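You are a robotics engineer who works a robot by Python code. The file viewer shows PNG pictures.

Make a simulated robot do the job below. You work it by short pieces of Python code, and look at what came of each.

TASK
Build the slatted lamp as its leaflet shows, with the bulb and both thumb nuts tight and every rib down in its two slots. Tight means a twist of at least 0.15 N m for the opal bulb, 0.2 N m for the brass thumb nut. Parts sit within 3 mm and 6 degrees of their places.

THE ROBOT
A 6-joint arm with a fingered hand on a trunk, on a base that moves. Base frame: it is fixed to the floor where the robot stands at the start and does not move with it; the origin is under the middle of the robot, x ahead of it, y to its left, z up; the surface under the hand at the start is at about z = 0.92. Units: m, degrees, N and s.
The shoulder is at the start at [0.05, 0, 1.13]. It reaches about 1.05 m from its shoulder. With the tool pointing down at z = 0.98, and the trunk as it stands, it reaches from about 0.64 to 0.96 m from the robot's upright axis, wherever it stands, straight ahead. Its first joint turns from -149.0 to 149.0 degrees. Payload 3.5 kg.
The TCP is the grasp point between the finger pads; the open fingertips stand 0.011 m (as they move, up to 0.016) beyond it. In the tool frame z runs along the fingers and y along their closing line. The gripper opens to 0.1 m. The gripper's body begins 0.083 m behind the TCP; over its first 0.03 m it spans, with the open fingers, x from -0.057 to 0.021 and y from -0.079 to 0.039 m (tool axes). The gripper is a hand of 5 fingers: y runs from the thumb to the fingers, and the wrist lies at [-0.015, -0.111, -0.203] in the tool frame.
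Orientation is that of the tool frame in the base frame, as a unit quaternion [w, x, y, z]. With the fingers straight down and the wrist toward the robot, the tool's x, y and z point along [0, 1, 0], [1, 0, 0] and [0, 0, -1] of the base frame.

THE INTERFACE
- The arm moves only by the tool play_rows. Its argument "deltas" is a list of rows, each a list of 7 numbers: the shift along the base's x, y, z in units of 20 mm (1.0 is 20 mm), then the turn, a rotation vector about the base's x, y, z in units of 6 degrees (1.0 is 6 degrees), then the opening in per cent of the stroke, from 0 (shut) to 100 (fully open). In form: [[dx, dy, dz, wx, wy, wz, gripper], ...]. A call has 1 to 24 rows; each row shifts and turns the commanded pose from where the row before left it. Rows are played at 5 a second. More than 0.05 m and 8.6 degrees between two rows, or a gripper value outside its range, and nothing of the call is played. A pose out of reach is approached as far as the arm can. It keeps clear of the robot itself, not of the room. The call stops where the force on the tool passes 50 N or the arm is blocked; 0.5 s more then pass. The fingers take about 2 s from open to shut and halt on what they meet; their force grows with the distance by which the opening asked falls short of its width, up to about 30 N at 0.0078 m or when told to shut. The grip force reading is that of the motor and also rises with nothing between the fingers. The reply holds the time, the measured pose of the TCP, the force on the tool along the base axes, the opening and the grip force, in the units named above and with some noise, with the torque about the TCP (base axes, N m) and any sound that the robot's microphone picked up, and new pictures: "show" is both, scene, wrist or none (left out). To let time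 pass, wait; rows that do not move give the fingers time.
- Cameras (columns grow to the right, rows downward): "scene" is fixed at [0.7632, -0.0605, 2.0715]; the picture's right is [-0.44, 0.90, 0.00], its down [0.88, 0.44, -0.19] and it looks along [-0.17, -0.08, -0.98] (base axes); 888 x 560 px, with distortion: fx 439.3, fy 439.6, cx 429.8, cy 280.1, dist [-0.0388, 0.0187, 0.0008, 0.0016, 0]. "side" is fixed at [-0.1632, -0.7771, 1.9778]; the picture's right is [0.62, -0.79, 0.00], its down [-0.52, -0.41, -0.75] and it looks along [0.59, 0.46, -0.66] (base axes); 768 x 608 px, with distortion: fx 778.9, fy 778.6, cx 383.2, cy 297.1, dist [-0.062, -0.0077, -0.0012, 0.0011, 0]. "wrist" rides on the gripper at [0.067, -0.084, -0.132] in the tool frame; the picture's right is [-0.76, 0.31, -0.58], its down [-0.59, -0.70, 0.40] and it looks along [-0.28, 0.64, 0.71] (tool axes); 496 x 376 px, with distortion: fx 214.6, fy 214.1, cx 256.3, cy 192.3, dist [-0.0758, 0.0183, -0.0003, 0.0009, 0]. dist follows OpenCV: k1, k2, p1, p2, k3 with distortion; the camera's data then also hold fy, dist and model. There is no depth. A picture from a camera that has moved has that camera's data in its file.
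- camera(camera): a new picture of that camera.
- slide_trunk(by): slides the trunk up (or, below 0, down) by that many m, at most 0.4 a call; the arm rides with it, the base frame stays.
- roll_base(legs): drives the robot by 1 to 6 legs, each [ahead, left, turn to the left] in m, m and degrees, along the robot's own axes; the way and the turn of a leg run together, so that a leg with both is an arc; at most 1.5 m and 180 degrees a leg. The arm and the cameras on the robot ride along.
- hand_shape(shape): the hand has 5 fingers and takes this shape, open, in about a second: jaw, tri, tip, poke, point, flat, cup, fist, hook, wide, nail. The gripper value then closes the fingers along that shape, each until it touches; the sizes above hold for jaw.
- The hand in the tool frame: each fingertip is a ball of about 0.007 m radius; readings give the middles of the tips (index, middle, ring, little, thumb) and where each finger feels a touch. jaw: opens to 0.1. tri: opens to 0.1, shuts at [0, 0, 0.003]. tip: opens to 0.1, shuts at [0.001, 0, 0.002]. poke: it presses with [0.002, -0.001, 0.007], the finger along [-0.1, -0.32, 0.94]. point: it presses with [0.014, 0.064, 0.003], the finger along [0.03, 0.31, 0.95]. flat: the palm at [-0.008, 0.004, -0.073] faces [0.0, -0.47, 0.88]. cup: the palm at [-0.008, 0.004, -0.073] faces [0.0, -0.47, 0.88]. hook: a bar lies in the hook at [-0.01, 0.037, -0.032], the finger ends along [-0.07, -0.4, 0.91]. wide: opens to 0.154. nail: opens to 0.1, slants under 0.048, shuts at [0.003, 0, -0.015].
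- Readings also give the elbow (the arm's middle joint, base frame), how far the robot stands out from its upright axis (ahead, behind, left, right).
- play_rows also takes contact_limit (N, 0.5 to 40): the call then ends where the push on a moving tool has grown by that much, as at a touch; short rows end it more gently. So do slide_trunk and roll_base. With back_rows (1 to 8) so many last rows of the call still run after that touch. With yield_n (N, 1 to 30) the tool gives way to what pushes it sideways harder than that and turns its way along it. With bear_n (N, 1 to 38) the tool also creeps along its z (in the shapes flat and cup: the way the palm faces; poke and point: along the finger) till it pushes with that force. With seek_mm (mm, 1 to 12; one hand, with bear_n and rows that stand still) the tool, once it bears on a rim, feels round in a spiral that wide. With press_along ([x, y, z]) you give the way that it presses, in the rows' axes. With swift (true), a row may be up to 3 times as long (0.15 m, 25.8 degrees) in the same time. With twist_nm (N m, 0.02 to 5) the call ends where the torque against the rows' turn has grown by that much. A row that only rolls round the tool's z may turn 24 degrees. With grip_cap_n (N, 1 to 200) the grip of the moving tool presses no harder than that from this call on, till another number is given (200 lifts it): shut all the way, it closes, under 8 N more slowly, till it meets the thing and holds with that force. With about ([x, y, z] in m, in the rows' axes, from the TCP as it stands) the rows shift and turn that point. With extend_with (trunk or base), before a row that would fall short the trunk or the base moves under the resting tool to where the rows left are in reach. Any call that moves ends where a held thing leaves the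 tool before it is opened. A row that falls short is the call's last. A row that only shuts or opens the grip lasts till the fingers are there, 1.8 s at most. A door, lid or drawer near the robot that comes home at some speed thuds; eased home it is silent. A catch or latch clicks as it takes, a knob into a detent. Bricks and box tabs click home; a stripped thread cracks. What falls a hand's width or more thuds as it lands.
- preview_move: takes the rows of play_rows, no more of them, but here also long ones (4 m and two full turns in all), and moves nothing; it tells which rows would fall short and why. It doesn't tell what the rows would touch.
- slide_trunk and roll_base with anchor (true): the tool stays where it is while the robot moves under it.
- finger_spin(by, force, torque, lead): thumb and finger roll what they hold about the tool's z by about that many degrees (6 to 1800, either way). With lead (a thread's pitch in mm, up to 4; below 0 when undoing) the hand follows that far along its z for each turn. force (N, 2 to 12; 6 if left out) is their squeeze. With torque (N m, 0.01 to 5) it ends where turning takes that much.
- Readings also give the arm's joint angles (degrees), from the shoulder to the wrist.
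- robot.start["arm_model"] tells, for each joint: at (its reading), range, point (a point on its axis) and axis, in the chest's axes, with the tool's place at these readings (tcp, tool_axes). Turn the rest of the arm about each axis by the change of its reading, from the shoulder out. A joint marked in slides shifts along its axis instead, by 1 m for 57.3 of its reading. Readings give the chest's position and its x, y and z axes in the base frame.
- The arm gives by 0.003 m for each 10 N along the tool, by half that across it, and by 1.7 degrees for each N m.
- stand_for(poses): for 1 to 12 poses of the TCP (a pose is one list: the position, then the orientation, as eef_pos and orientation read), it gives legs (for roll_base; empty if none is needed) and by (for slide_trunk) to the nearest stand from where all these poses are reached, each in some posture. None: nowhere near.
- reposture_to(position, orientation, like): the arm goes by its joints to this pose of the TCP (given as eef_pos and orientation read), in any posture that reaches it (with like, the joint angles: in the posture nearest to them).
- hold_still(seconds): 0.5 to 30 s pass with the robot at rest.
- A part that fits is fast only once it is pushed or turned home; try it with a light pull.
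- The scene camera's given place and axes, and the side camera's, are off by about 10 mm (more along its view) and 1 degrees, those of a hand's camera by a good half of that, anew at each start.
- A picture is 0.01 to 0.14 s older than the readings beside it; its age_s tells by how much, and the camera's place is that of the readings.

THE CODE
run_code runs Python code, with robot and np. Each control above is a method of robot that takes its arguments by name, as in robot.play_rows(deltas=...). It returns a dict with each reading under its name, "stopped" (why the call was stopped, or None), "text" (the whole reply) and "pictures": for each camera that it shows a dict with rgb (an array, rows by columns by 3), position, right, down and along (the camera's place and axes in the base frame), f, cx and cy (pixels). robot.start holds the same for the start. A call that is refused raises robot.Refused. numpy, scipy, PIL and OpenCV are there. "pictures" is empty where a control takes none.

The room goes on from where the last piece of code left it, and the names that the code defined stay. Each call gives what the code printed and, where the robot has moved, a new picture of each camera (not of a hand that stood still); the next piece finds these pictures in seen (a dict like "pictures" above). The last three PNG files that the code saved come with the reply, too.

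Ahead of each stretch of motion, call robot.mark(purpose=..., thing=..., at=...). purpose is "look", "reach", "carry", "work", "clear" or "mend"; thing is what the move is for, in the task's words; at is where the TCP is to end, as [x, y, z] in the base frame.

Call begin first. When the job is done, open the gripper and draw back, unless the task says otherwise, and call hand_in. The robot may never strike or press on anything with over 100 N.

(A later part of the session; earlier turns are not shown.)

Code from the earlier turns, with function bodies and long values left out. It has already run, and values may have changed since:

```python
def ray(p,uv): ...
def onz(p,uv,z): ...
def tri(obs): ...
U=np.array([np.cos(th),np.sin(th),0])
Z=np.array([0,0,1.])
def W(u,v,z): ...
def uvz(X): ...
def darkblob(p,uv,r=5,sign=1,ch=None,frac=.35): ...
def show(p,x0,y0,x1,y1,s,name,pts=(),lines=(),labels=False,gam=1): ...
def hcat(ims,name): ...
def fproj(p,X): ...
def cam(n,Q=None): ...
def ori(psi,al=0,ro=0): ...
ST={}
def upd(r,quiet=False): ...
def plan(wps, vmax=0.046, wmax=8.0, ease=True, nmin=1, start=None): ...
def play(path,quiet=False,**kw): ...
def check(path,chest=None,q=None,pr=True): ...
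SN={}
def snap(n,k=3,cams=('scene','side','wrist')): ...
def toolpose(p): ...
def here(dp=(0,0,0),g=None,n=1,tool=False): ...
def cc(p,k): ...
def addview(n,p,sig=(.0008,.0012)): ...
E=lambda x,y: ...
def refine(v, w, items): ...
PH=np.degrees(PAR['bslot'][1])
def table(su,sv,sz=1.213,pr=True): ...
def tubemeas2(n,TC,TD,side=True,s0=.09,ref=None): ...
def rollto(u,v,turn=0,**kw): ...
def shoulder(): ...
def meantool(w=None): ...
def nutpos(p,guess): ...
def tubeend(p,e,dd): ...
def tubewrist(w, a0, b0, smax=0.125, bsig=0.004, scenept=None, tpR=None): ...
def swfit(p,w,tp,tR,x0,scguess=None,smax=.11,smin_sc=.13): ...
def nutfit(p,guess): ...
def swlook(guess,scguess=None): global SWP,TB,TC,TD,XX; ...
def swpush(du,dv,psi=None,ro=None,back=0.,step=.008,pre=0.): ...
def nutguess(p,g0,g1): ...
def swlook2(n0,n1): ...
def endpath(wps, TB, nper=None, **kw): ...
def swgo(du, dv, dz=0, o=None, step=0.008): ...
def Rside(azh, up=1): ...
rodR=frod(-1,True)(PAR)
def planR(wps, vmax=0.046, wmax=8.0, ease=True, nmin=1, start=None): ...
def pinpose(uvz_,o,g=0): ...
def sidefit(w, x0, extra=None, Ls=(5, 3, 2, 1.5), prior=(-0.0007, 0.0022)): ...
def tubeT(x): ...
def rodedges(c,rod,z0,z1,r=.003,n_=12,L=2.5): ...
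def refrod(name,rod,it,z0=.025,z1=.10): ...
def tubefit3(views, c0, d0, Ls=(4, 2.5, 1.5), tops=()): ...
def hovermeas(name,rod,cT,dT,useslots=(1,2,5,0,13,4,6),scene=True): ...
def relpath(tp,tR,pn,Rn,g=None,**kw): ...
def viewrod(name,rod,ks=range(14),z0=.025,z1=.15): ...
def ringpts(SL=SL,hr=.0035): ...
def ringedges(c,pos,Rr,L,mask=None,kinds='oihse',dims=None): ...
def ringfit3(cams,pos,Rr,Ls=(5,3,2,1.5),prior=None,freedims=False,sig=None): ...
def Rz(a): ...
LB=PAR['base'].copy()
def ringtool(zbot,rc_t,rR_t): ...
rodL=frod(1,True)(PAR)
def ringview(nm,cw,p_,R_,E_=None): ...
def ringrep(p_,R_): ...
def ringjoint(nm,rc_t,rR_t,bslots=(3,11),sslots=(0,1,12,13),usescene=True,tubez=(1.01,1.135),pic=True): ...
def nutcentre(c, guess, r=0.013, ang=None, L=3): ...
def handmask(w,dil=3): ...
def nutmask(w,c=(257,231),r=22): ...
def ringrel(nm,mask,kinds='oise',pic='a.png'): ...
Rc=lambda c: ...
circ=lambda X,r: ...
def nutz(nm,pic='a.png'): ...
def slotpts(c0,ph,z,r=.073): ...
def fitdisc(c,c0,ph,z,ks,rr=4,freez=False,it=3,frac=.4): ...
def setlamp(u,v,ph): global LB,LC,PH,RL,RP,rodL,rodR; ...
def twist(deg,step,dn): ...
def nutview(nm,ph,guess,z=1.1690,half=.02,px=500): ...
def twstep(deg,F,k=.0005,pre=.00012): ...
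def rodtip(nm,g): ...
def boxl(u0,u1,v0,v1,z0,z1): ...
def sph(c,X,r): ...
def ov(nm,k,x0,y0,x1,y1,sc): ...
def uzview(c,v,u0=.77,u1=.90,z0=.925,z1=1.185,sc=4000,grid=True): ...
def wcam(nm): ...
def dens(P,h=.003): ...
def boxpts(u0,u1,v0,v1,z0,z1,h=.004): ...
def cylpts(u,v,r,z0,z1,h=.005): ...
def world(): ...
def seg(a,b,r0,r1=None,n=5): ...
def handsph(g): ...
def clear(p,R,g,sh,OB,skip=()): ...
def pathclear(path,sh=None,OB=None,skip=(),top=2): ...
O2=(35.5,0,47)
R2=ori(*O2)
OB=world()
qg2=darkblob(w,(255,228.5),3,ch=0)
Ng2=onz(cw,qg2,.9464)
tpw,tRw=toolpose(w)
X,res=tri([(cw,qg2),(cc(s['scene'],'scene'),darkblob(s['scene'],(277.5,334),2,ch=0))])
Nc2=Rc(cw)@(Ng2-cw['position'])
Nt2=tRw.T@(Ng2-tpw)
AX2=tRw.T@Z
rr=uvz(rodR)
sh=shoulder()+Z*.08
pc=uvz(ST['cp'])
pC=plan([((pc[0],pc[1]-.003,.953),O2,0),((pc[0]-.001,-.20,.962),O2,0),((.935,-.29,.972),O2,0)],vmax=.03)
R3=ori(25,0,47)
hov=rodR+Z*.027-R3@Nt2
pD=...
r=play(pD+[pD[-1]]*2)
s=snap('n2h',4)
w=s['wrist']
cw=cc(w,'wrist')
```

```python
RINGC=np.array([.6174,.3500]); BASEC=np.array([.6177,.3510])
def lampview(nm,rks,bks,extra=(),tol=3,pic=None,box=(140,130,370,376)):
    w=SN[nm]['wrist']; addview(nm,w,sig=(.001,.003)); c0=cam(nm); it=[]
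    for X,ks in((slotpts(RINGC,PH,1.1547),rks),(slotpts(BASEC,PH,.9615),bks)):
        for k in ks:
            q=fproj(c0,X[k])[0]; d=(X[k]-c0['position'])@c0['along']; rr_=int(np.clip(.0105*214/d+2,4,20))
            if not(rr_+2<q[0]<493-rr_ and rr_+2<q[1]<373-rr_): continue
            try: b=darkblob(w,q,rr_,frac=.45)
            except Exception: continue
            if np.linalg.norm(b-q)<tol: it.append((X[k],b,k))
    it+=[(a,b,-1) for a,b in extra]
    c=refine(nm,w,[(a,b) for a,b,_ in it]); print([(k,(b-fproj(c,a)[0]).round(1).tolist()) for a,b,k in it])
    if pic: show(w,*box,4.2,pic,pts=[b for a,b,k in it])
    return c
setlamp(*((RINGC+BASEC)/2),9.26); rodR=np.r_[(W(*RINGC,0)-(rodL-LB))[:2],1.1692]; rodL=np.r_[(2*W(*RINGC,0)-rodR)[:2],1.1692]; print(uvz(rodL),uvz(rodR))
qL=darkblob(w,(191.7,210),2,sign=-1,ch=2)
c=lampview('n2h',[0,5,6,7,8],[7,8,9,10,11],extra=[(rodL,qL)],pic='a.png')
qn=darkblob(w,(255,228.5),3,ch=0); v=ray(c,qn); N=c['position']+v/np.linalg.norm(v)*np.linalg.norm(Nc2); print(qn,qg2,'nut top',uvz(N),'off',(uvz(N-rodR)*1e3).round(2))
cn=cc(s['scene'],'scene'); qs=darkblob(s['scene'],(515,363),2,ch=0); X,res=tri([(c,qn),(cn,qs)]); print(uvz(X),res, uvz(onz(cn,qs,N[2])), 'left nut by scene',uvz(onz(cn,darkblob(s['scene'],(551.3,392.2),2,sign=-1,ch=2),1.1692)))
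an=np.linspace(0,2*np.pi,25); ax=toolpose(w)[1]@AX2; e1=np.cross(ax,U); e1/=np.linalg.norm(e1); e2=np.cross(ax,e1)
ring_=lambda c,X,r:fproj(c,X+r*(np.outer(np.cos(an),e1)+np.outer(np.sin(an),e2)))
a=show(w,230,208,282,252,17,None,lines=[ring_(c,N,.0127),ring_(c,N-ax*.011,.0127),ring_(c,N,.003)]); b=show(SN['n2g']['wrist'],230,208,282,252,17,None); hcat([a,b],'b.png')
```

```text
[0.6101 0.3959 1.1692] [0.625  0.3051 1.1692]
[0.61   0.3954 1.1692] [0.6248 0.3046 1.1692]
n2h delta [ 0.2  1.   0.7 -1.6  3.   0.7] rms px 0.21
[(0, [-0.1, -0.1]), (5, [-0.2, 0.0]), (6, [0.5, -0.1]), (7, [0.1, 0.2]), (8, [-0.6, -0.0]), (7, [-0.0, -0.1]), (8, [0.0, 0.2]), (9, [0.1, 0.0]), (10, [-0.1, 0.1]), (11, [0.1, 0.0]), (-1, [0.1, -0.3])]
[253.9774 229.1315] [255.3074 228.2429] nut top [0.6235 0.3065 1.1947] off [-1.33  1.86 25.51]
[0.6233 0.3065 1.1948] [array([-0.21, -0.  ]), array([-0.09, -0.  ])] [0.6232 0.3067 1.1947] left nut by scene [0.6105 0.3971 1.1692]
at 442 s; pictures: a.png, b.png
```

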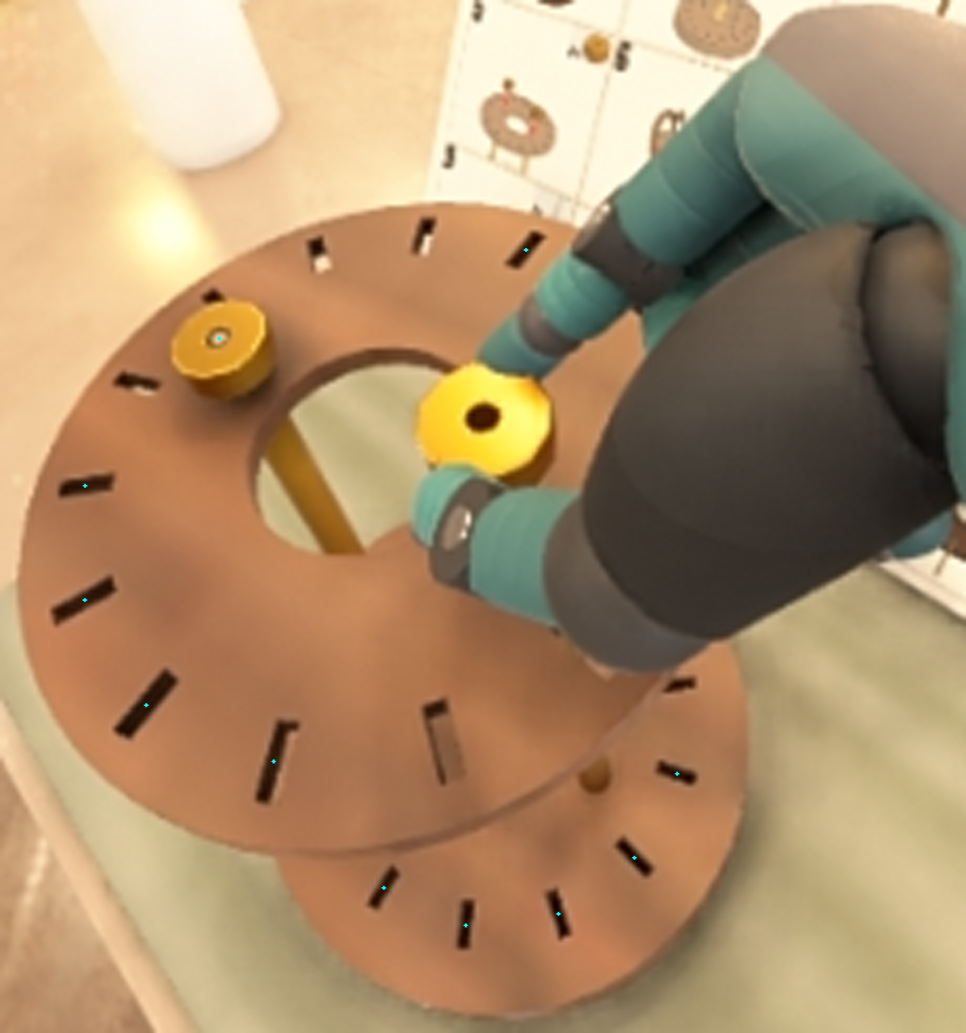

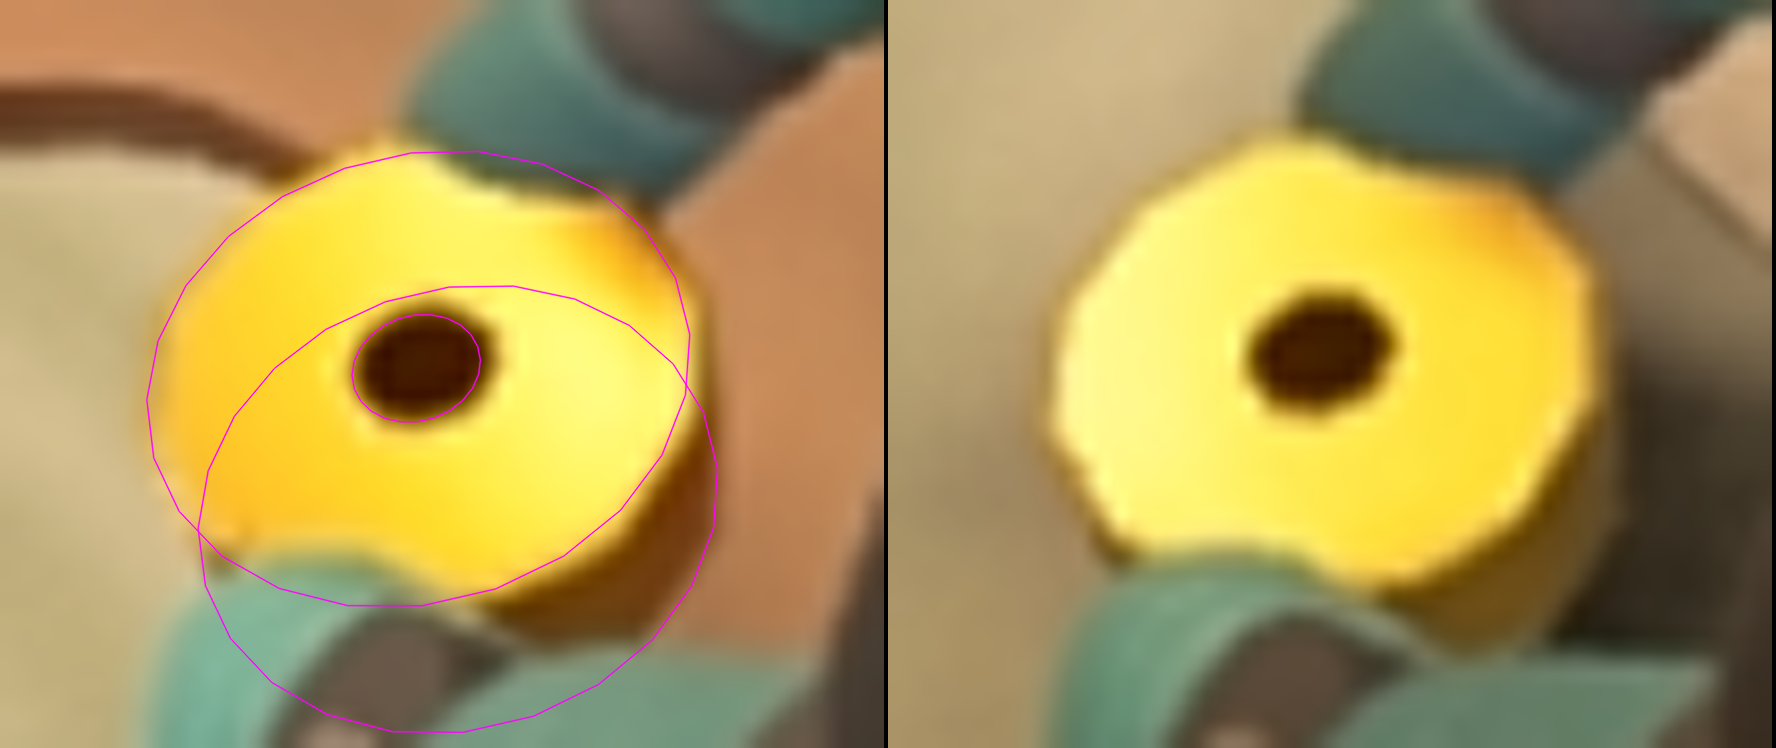

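```python
qn=darkblob(w,(254.5,229),6,ch=0,frac=.5); qg2=darkblob(SN['n2g']['wrist'],(255,228.5),6,ch=0,frac=.5); v=ray(c,qn); N=c['position']+v/np.linalg.norm(v)*np.linalg.norm(Nc2); off=N-rodR; print(qn,qg2,(uvz(off)*1e3).round(2))
c0_=ST['cp'].copy(); R0=ST['cR']; d=-np.r_[off[:2],0]
robot.mark(purpose='carry',thing='second brass thumb nut',at=(ST['p']+d-Z*.021).tolist())
p=[(c0_+d-Z*.003,R0,0),(c0_+d-Z*.007,R0,0)]+[(c0_+d-Z*(.007+.002*i),R0,0) for i in range(1,9)]
r=play(p,contact_limit=3); print(r['fingertips'])
s=snap('n2i',4); w=s['wrist']; show(w,230,208,282,252,17,'b.png'); print(darkblob(w,(254.5,229),6,ch=0,frac=.5))
```

```text
[254.4335 228.9744] [254.9661 228.2719] [-1.    1.67 25.51]
t 445.2 uvz [0.6279 0.3023 1.1726] ori [25.61  0.33 47.34] F [ 0.7  0.4 -0.3] T [ 0.03 -0.01  0.  ] w 0.0181 gf 9.6 q [-26.9, 98.3, 0.0, 8.8, 27.8, -46.7, 27.7] STOP: stopped in row 10: the force on the tool changed by as much as was asked; the commanded pose now lies on the row's line, as far along as the tool got
  > touch: [[-0.0002, 0.011, 0.0019], -, -, -, [0.0011, -0.0133, 0.0037]]
  > joints allow a turn about the tool's z of: [110.0, -140.0]
  > stopped in row 10: the force on the tool changed by as much as was asked; the commanded pose now lies on the row's line, as far along as the tool got
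   err mm [1.  0.6 1.7]
[[0.0014, 0.0156, 0.0028], [-0.0079, -0.0159, -0.0489], [-0.0219, -0.0197, -0.0538], [-0.0313, -0.0172, -0.0627], [0.0008, -0.0193, 0.0018]]
[254.7878 228.3071]
at 445 s; pictures: scene, wrist, side, b.png
```

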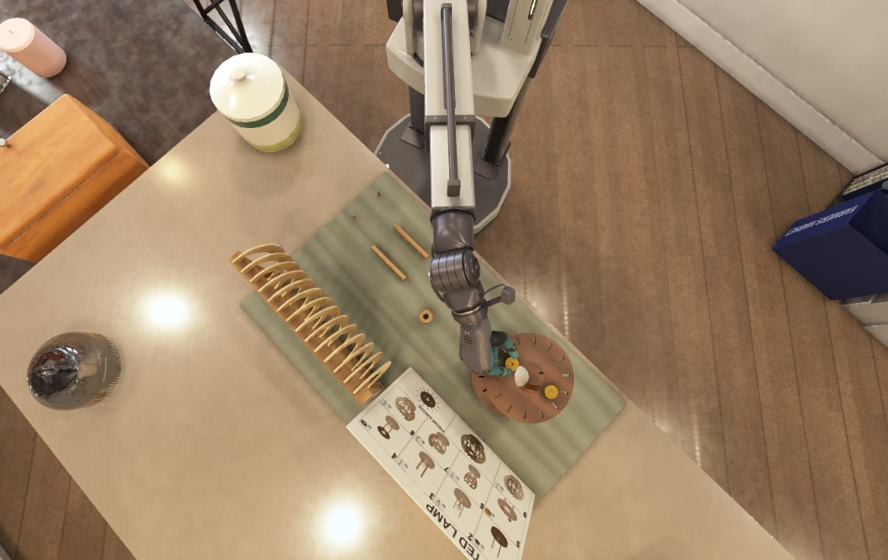

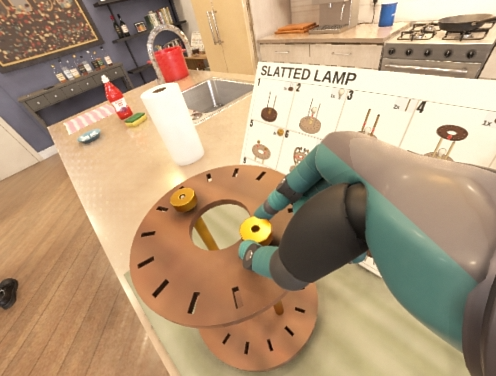

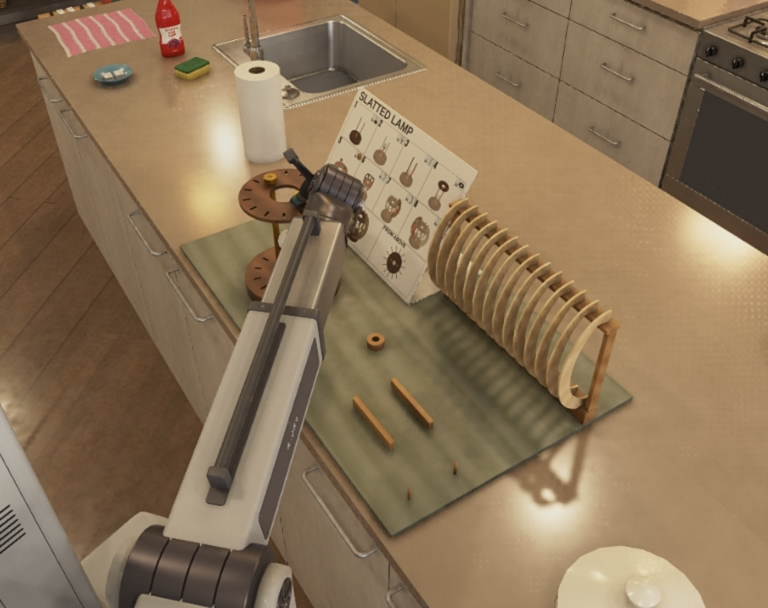

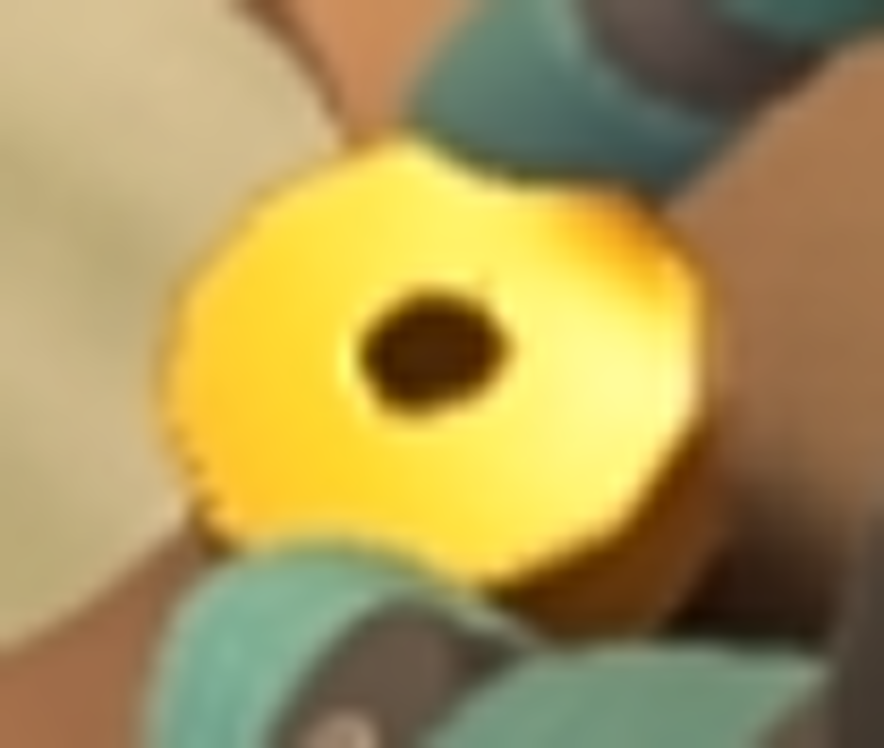

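```python
rr=uvz(rodR); ST['cp']=ST['p'].copy(); ST['cR']=ori(25,0,47)
robot.mark(purpose='reach',thing='second brass thumb nut',at=W(rr[0],rr[1],1.1722).tolist())
r=play(here(g=42,n=1),grip_cap_n=16)
p=plan([((rr[0]+.0008,rr[1]-.0005,1.175),(38,0,23),44),((rr[0],rr[1],1.1730),(50,0,0),38)],wmax=7.5)
pathclear(p,OB=world(),top=2)
r=play(p+[p[-1]]*2)
s=snap('n2j',3); w=s['wrist']; cw=cc(w,'wrist'); show(w,220,195,295,265,12,'a.png'); q=darkblob(w,(259,230),5,ch=0,frac=.5); print(q,uvz(onz(cw,q,1.174)),uvz(toolpose(w)[0]))
```

```text
t 447.1 uvz [0.6276 0.3021 1.173 ] ori [25.61  0.33 47.34] F [0.2 0.3 0.3] T [-0.01  0.03  0.01] w 0.0436 gf 0.2 q [-26.9, 98.3, 0.0, 8.8, 27.8, -46.7, 27.7]  
  > mean force: [0.32, 0.14, -0.41]
  > joints allow a turn about the tool's z of: [110.0, -140.0]
   err mm [-0.3 -0.2  0.4]
[0.627 0.303 1.173] [27.  0. 44.] L 0.641 m 39 [(7, 'thumb', 'nuts'), (9, 'thumb', 'lamp')]
[0.627 0.303 1.174] [30.  0. 38.] L 0.654 m 38 [(8, 'thumb', 'nuts'), (10, 'index', 'nuts')]
[0.626 0.304 1.175] [33. -0. 32.] L 0.666 m 37 [(9, 'thumb', 'nuts'), (10, 'index', 'nuts')]
[0.626 0.304 1.175] [36. -0. 26.] L 0.677 m 36 [(9, 'thumb', 'nuts'), (10, 'index', 'nuts')]
[0.625 0.304 1.175] [40. -0. 20.] L 0.686 m 35 [(9, 'thumb', 'nuts'), (9, 'index', 'nuts')]
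[0.625 0.304 1.175] [43. -0. 14.] L 0.693 m 34 [(9, 'thumb', 'nuts'), (9, 'index', 'nuts')]
[0.625 0.305 1.174] [46.  0.  8.] L 0.699 m 32 [(8, 'thumb', 'nuts'), (8, 'index', 'nuts')]
[0.625 0.305 1.173] [49. -0.  2.] L 0.703 m 31 [(7, 'thumb', 'nuts'), (7, 'index', 'nuts')]
[0.625 0.305 1.173] [50.  0. -0.] L 0.703 m 31 [(6, 'thumb', 'nuts'), (6, 'index', 'nuts')]
t 449.3 uvz [0.6241 0.3032 1.1707] ori [50.18 -0.16  0.04] F [-0.5  0.2 -0.7] T [ 0.03 -0.02 -0.01] w 0.0342 gf 0.1 q [-34.3, 103.9, 0.0, 12.8, -1.9, -67.1, 3.4]  
  > mean force: [-0.02, -0.7, -0.07]
  > joints allow a turn about the tool's z of: [90.0, -60.0]
   err mm [-0.7 -1.4 -2.3]
[259.8441 227.2506] [0.6244 0.3055 1.174 ] [0.6242 0.3039 1.1712]
at 449 s; pictures: scene, wrist, side, a.png
```

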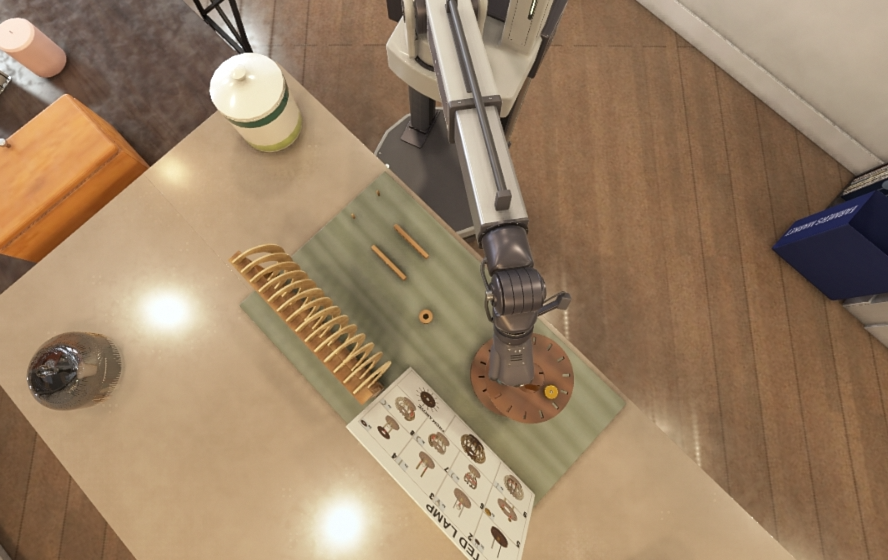

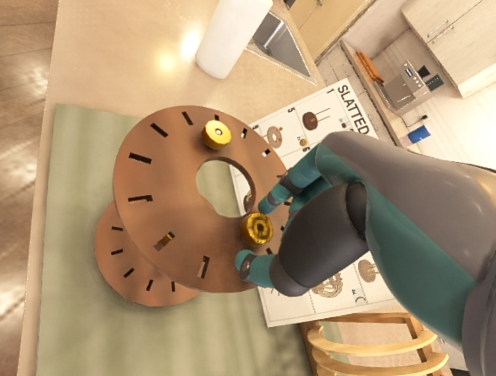

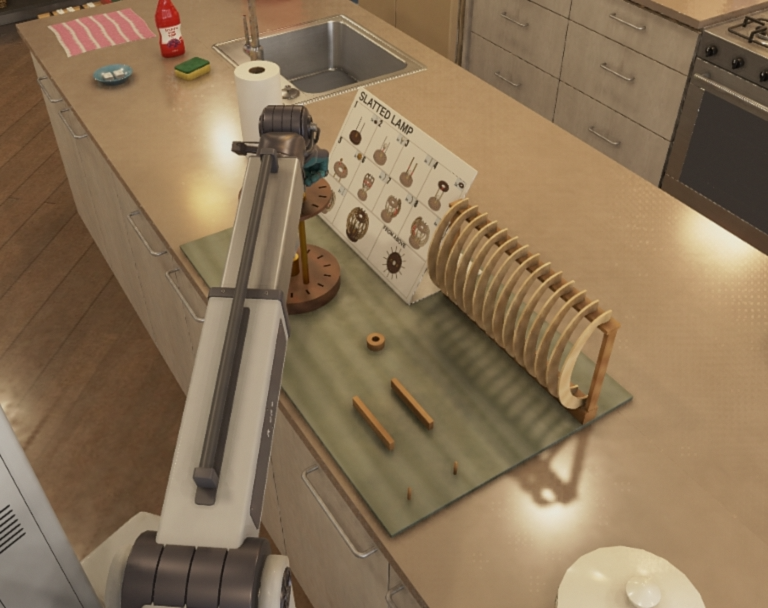

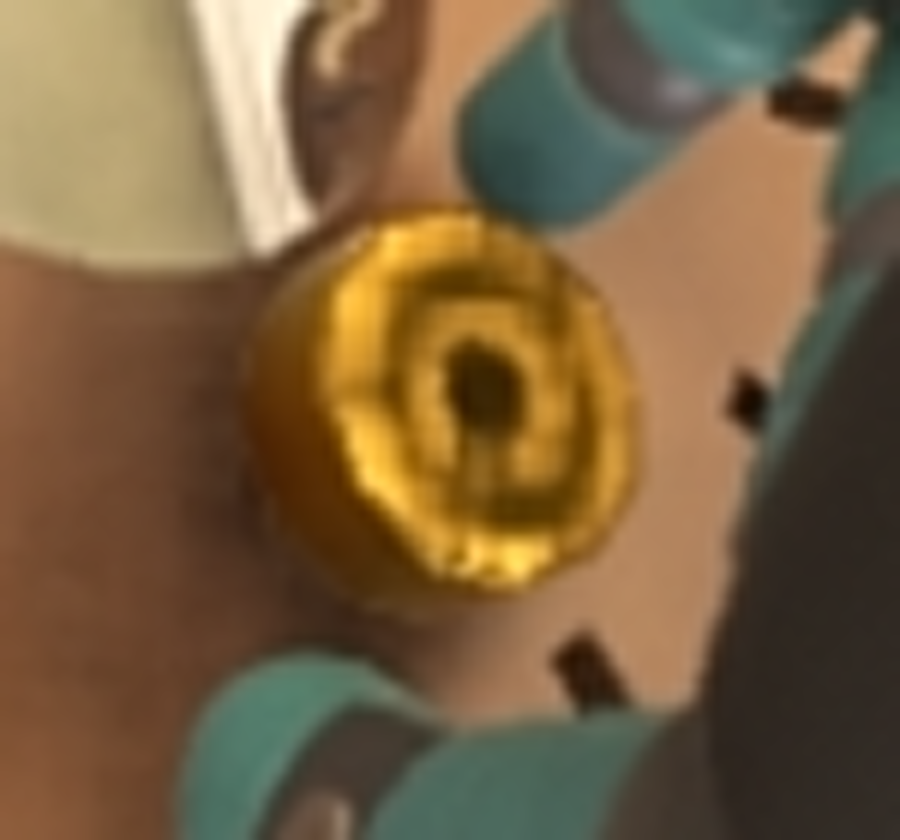

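```python
robot.mark(purpose='work',thing='second brass thumb nut',at=W(rr[0],rr[1],1.169).tolist())
r=play(here((.0004,.0014,.0012),g=32,n=1))
r=upd(robot.finger_spin(by=1070,force=8,lead=1.0)); print(r['text'])
s=snap('n2k',3); w=s['wrist']; cw=cc(w,'wrist'); show(w,220,195,295,265,12,'a.png');
```

```text
t 450.0 uvz [0.6233 0.3052 1.1728] ori [50.08 -0.21  0.14] F [-0.3 -0.3  0.4] T [ 0.01  0.01 -0.01] w 0.0279 gf 0.1 q [-34.4, 104.0, 0.0, 12.9, -1.9, -67.2, 3.5]  
  > joints allow a turn about the tool's z of: [90.0, -60.0]
   err mm [-1.9 -0.8 -1.4]
t 504.1 uvz [0.6249 0.3059 1.1691] ori [50.08 -0.21  0.14] F [ 0.3 -0.8  0.6] T [-0.01 -0.03 -0.02] w 0.0252 gf 0.0 q [-34.4, 103.7, 0.0, 12.9, -1.9, -66.9, 3.6]  
  > mean force: [0.13, 0.91, 0.06]
  > fingers rolled: 1070.0
  > strokes: 26
time: 504.1
eef_pos: [0.6904, 0.0858, 1.1691]
orientation: [-0.002, 0.492, 0.871, -0.001]
contact_force: [0.0, -0.8, 0.6]
mean force: [0.13, 0.91, 0.06]
ft_torque: [-0.02, -0.02, -0.02]
width: 0.0252
grip_force: 0.0
shape: tip
fingertips: [[0.008, 0.0206, 0.0043], [-0.009, -0.0108, -0.0326], [-0.023, -0.0153, -0.0419], [-0.0332, -0.0155, -0.0501], [-0.0069, -0.0206, 0.0037]]
joint angles: [-34.4, 103.7, 0.0, 12.9, -1.9, -66.9, 3.6]
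elbow: [0.5229, -0.042, 1.3486]
trunk travel left (down, up): [-0.701, 0.009]
robot x, y, heading: [-0.0082, -0.3758, -0.0]
stands out: [0.753, 0.341, 0.499, 0.317]
chest position: [-0.012, -0.3721, 1.2066]
chest axes: [[1.0, -0.0003, 0.0006], [0.0003, 1.0, -0.0015], [-0.0006, 0.0015, 1.0]]
fingers rolled: 1070.0
strokes: 26
at 504 s; pictures: scene, wrist, side, a.png
```

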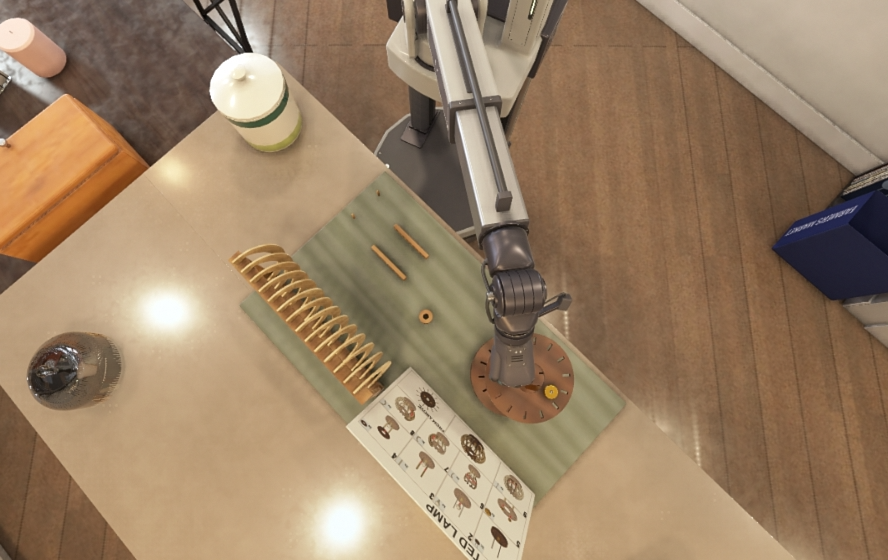

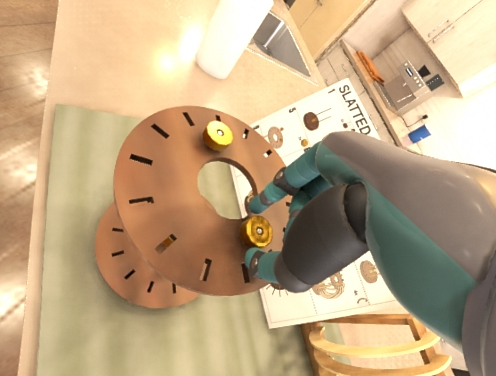

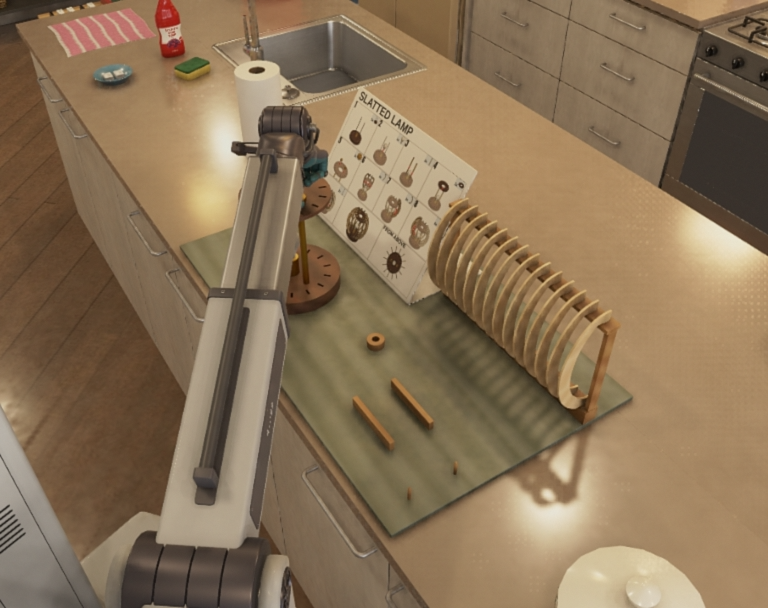

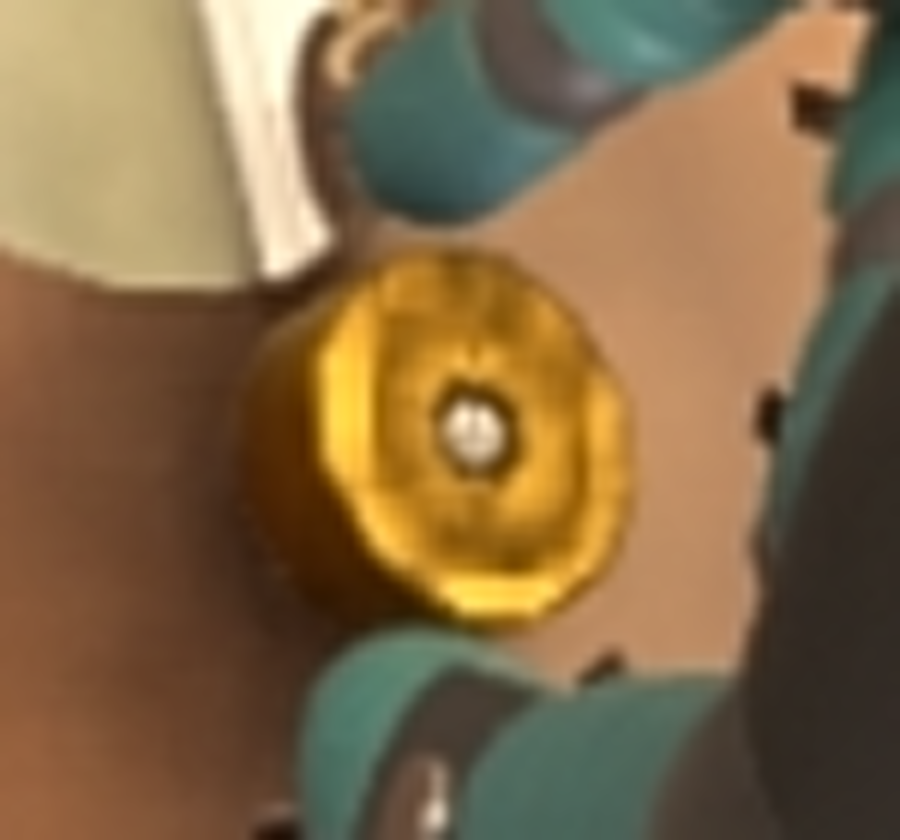

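```python
r=upd(robot.finger_spin(by=360,force=10,lead=.8)); print(r['text'])
s=snap('n2l',3); w=s['wrist']; cw=cc(w,'wrist'); show(w,220,195,295,265,12,'a.png');
hcat([nutview(nm,9.26,rodtip(nm,g)) for nm,g in(('n2k',(259,230.5)),('n2l',(259,230.5)))],'b.png')
```

```text
t 549.1 uvz [0.6254 0.3003 1.17  ] ori [-10.23   0.15   0.71] F [-0.   0.1 -0.6] T [-0.01  0.01  0.  ] w 0.0349 gf 0.1 q [-42.1, 102.8, 0.0, 15.6, -34.7, -88.8, 67.9]  
  > mean force: [-0.37, -0.98, -0.09]
  > fingers rolled: 360.0
  > strokes: 8
time: 549.1
eef_pos: [0.6891, 0.0803, 1.17]
orientation: [-0.002, 0.863, 0.506, 0.006]
contact_force: [0.0, 0.1, -0.6]
mean force: [-0.37, -0.98, -0.09]
ft_torque: [-0.01, 0.01, 0.0]
width: 0.0349
grip_force: 0.1
shape: tip
fingertips: [[0.0001, 0.0239, 0.0034], [-0.009, -0.0108, -0.0326], [-0.0251, -0.0174, -0.0398], [-0.0327, -0.0159, -0.0487], [-0.0005, -0.025, 0.003]]
joint angles: [-42.1, 102.8, 0.0, 15.6, -34.7, -88.8, 67.9]
elbow: [0.5097, 0.057, 1.352]
trunk travel left (down, up): [-0.701, 0.009]
robot x, y, heading: [-0.0082, -0.3758, -0.0]
stands out: [0.741, 0.341, 0.582, 0.317]
chest position: [-0.012, -0.3719, 1.2066]
chest axes: [[1.0, -0.0003, 0.0006], [0.0003, 1.0, -0.0017], [-0.0006, 0.0017, 1.0]]
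fingers rolled: 360.0
strokes: 8
at 549 s; pictures: scene, wrist, side, a.png, b.png
```

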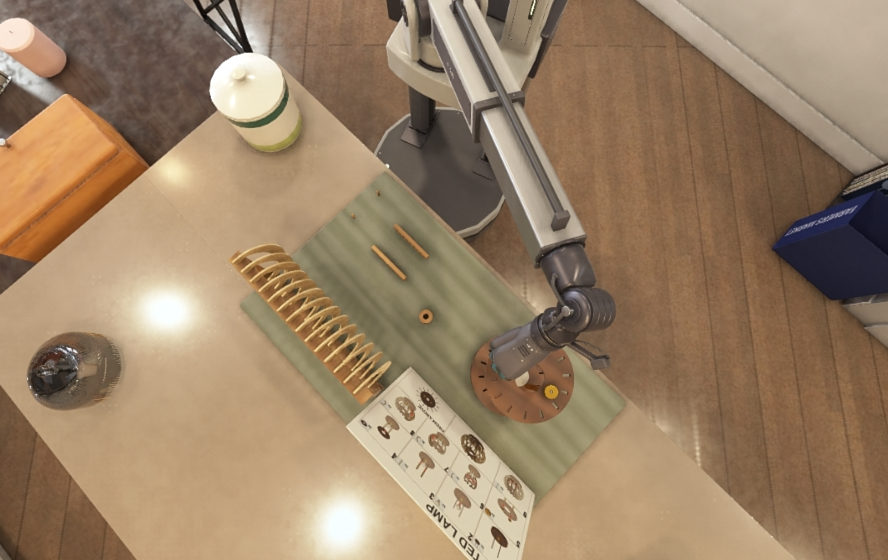

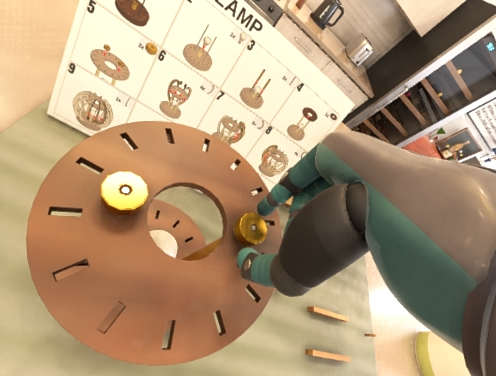

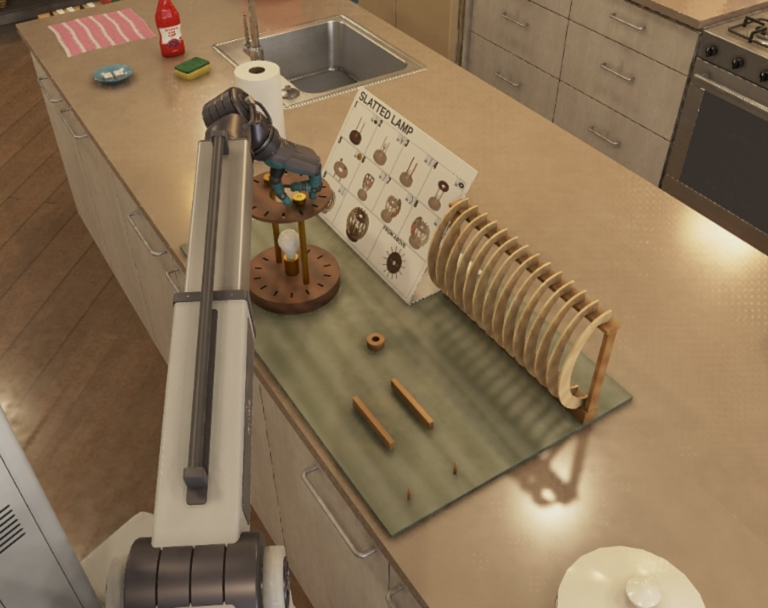

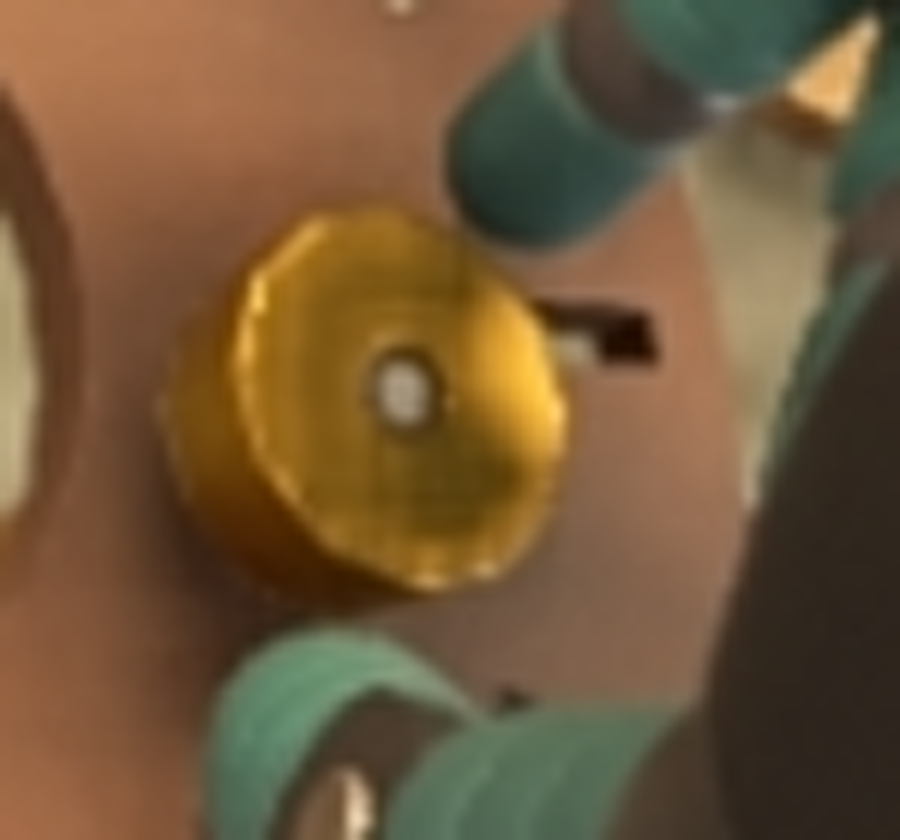

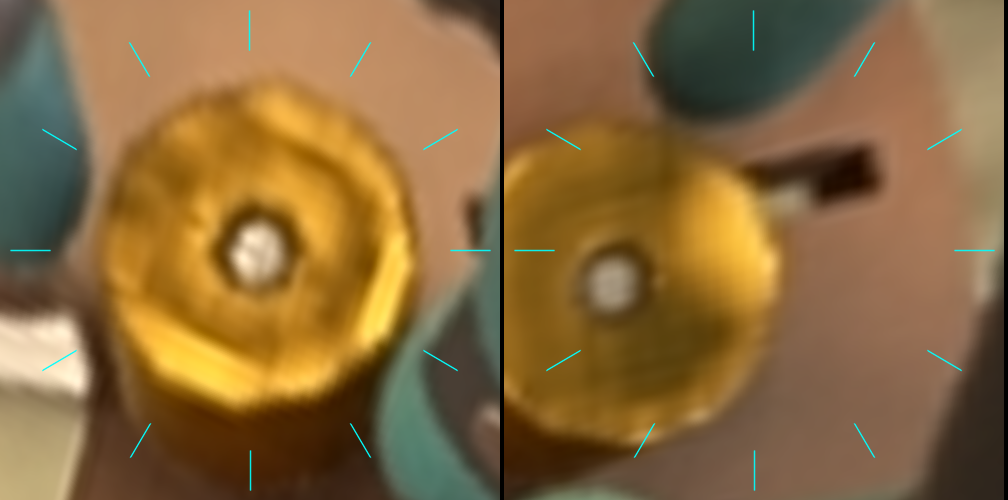

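```python
ST['cp']=ST['p'].copy(); ST['cR']=ori(-10,0,0); ST['g']=38
robot.mark(purpose='reach',thing='second brass thumb nut',at=W(rr[0],rr[1],1.168).tolist())
p=plan([((.625,.302,1.182),(5,0,0),42),((rr[0],rr[1],1.191),(80,0,0),70)],wmax=8.2)
print(len(p),check(p,pr=False)[0]); r=play(p); r=upd(robot.hand_shape(shape='tri')); ST['g']=100
s=snap('n2m',3); w=s['wrist']; cw=cc(w,'wrist'); show(w,100,80,380,340,4,'a.png')
q=darkblob(w,fproj(cw,rodR)[0],3,sign=-1,ch=2); n_=onz(cw,q,1.1692); tpw=toolpose(w)[0]; print(q,uvz(n_),uvz(tpw))
cs=cc(s['side'],'side'); show(cs,225,160,365,330,5.5,'b.png',pts=np.vstack([fproj(cs,slotpts(BASEC,PH,.9615)),fproj(cs,slotpts(RINGC,PH,1.1547))]));
```

```text
12 18.755040852145804
t 552.0 uvz [0.6235 0.3048 1.1908] ori [79.71  0.11  0.5 ] F [ 0.8 -1.2  0. ] T [0.01 0.   0.01] w 0.0694 gf 0.0 q [-29.9, 105.0, 0.0, 14.4, 19.4, -73.1, -31.0]  
  > joints allow a turn about the tool's z of: [110.0, -30.0]
   err mm [-1.3  0.2 -0.2]
t 552.9 uvz [0.6236 0.3047 1.1907] ori [79.57  0.16  0.75] F [-0.4  0.7  0.9] T [-0.02 -0.02 -0.02] w 0.0971 gf 0.1 q [-29.9, 105.0, 0.0, 14.4, 19.4, -73.1, -30.8]  
[243.082  236.8127] [0.6258 0.3064 1.1692] [0.6256 0.3056 1.1924]
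at 553 s; pictures: scene, wrist, side, a.png, b.png
```

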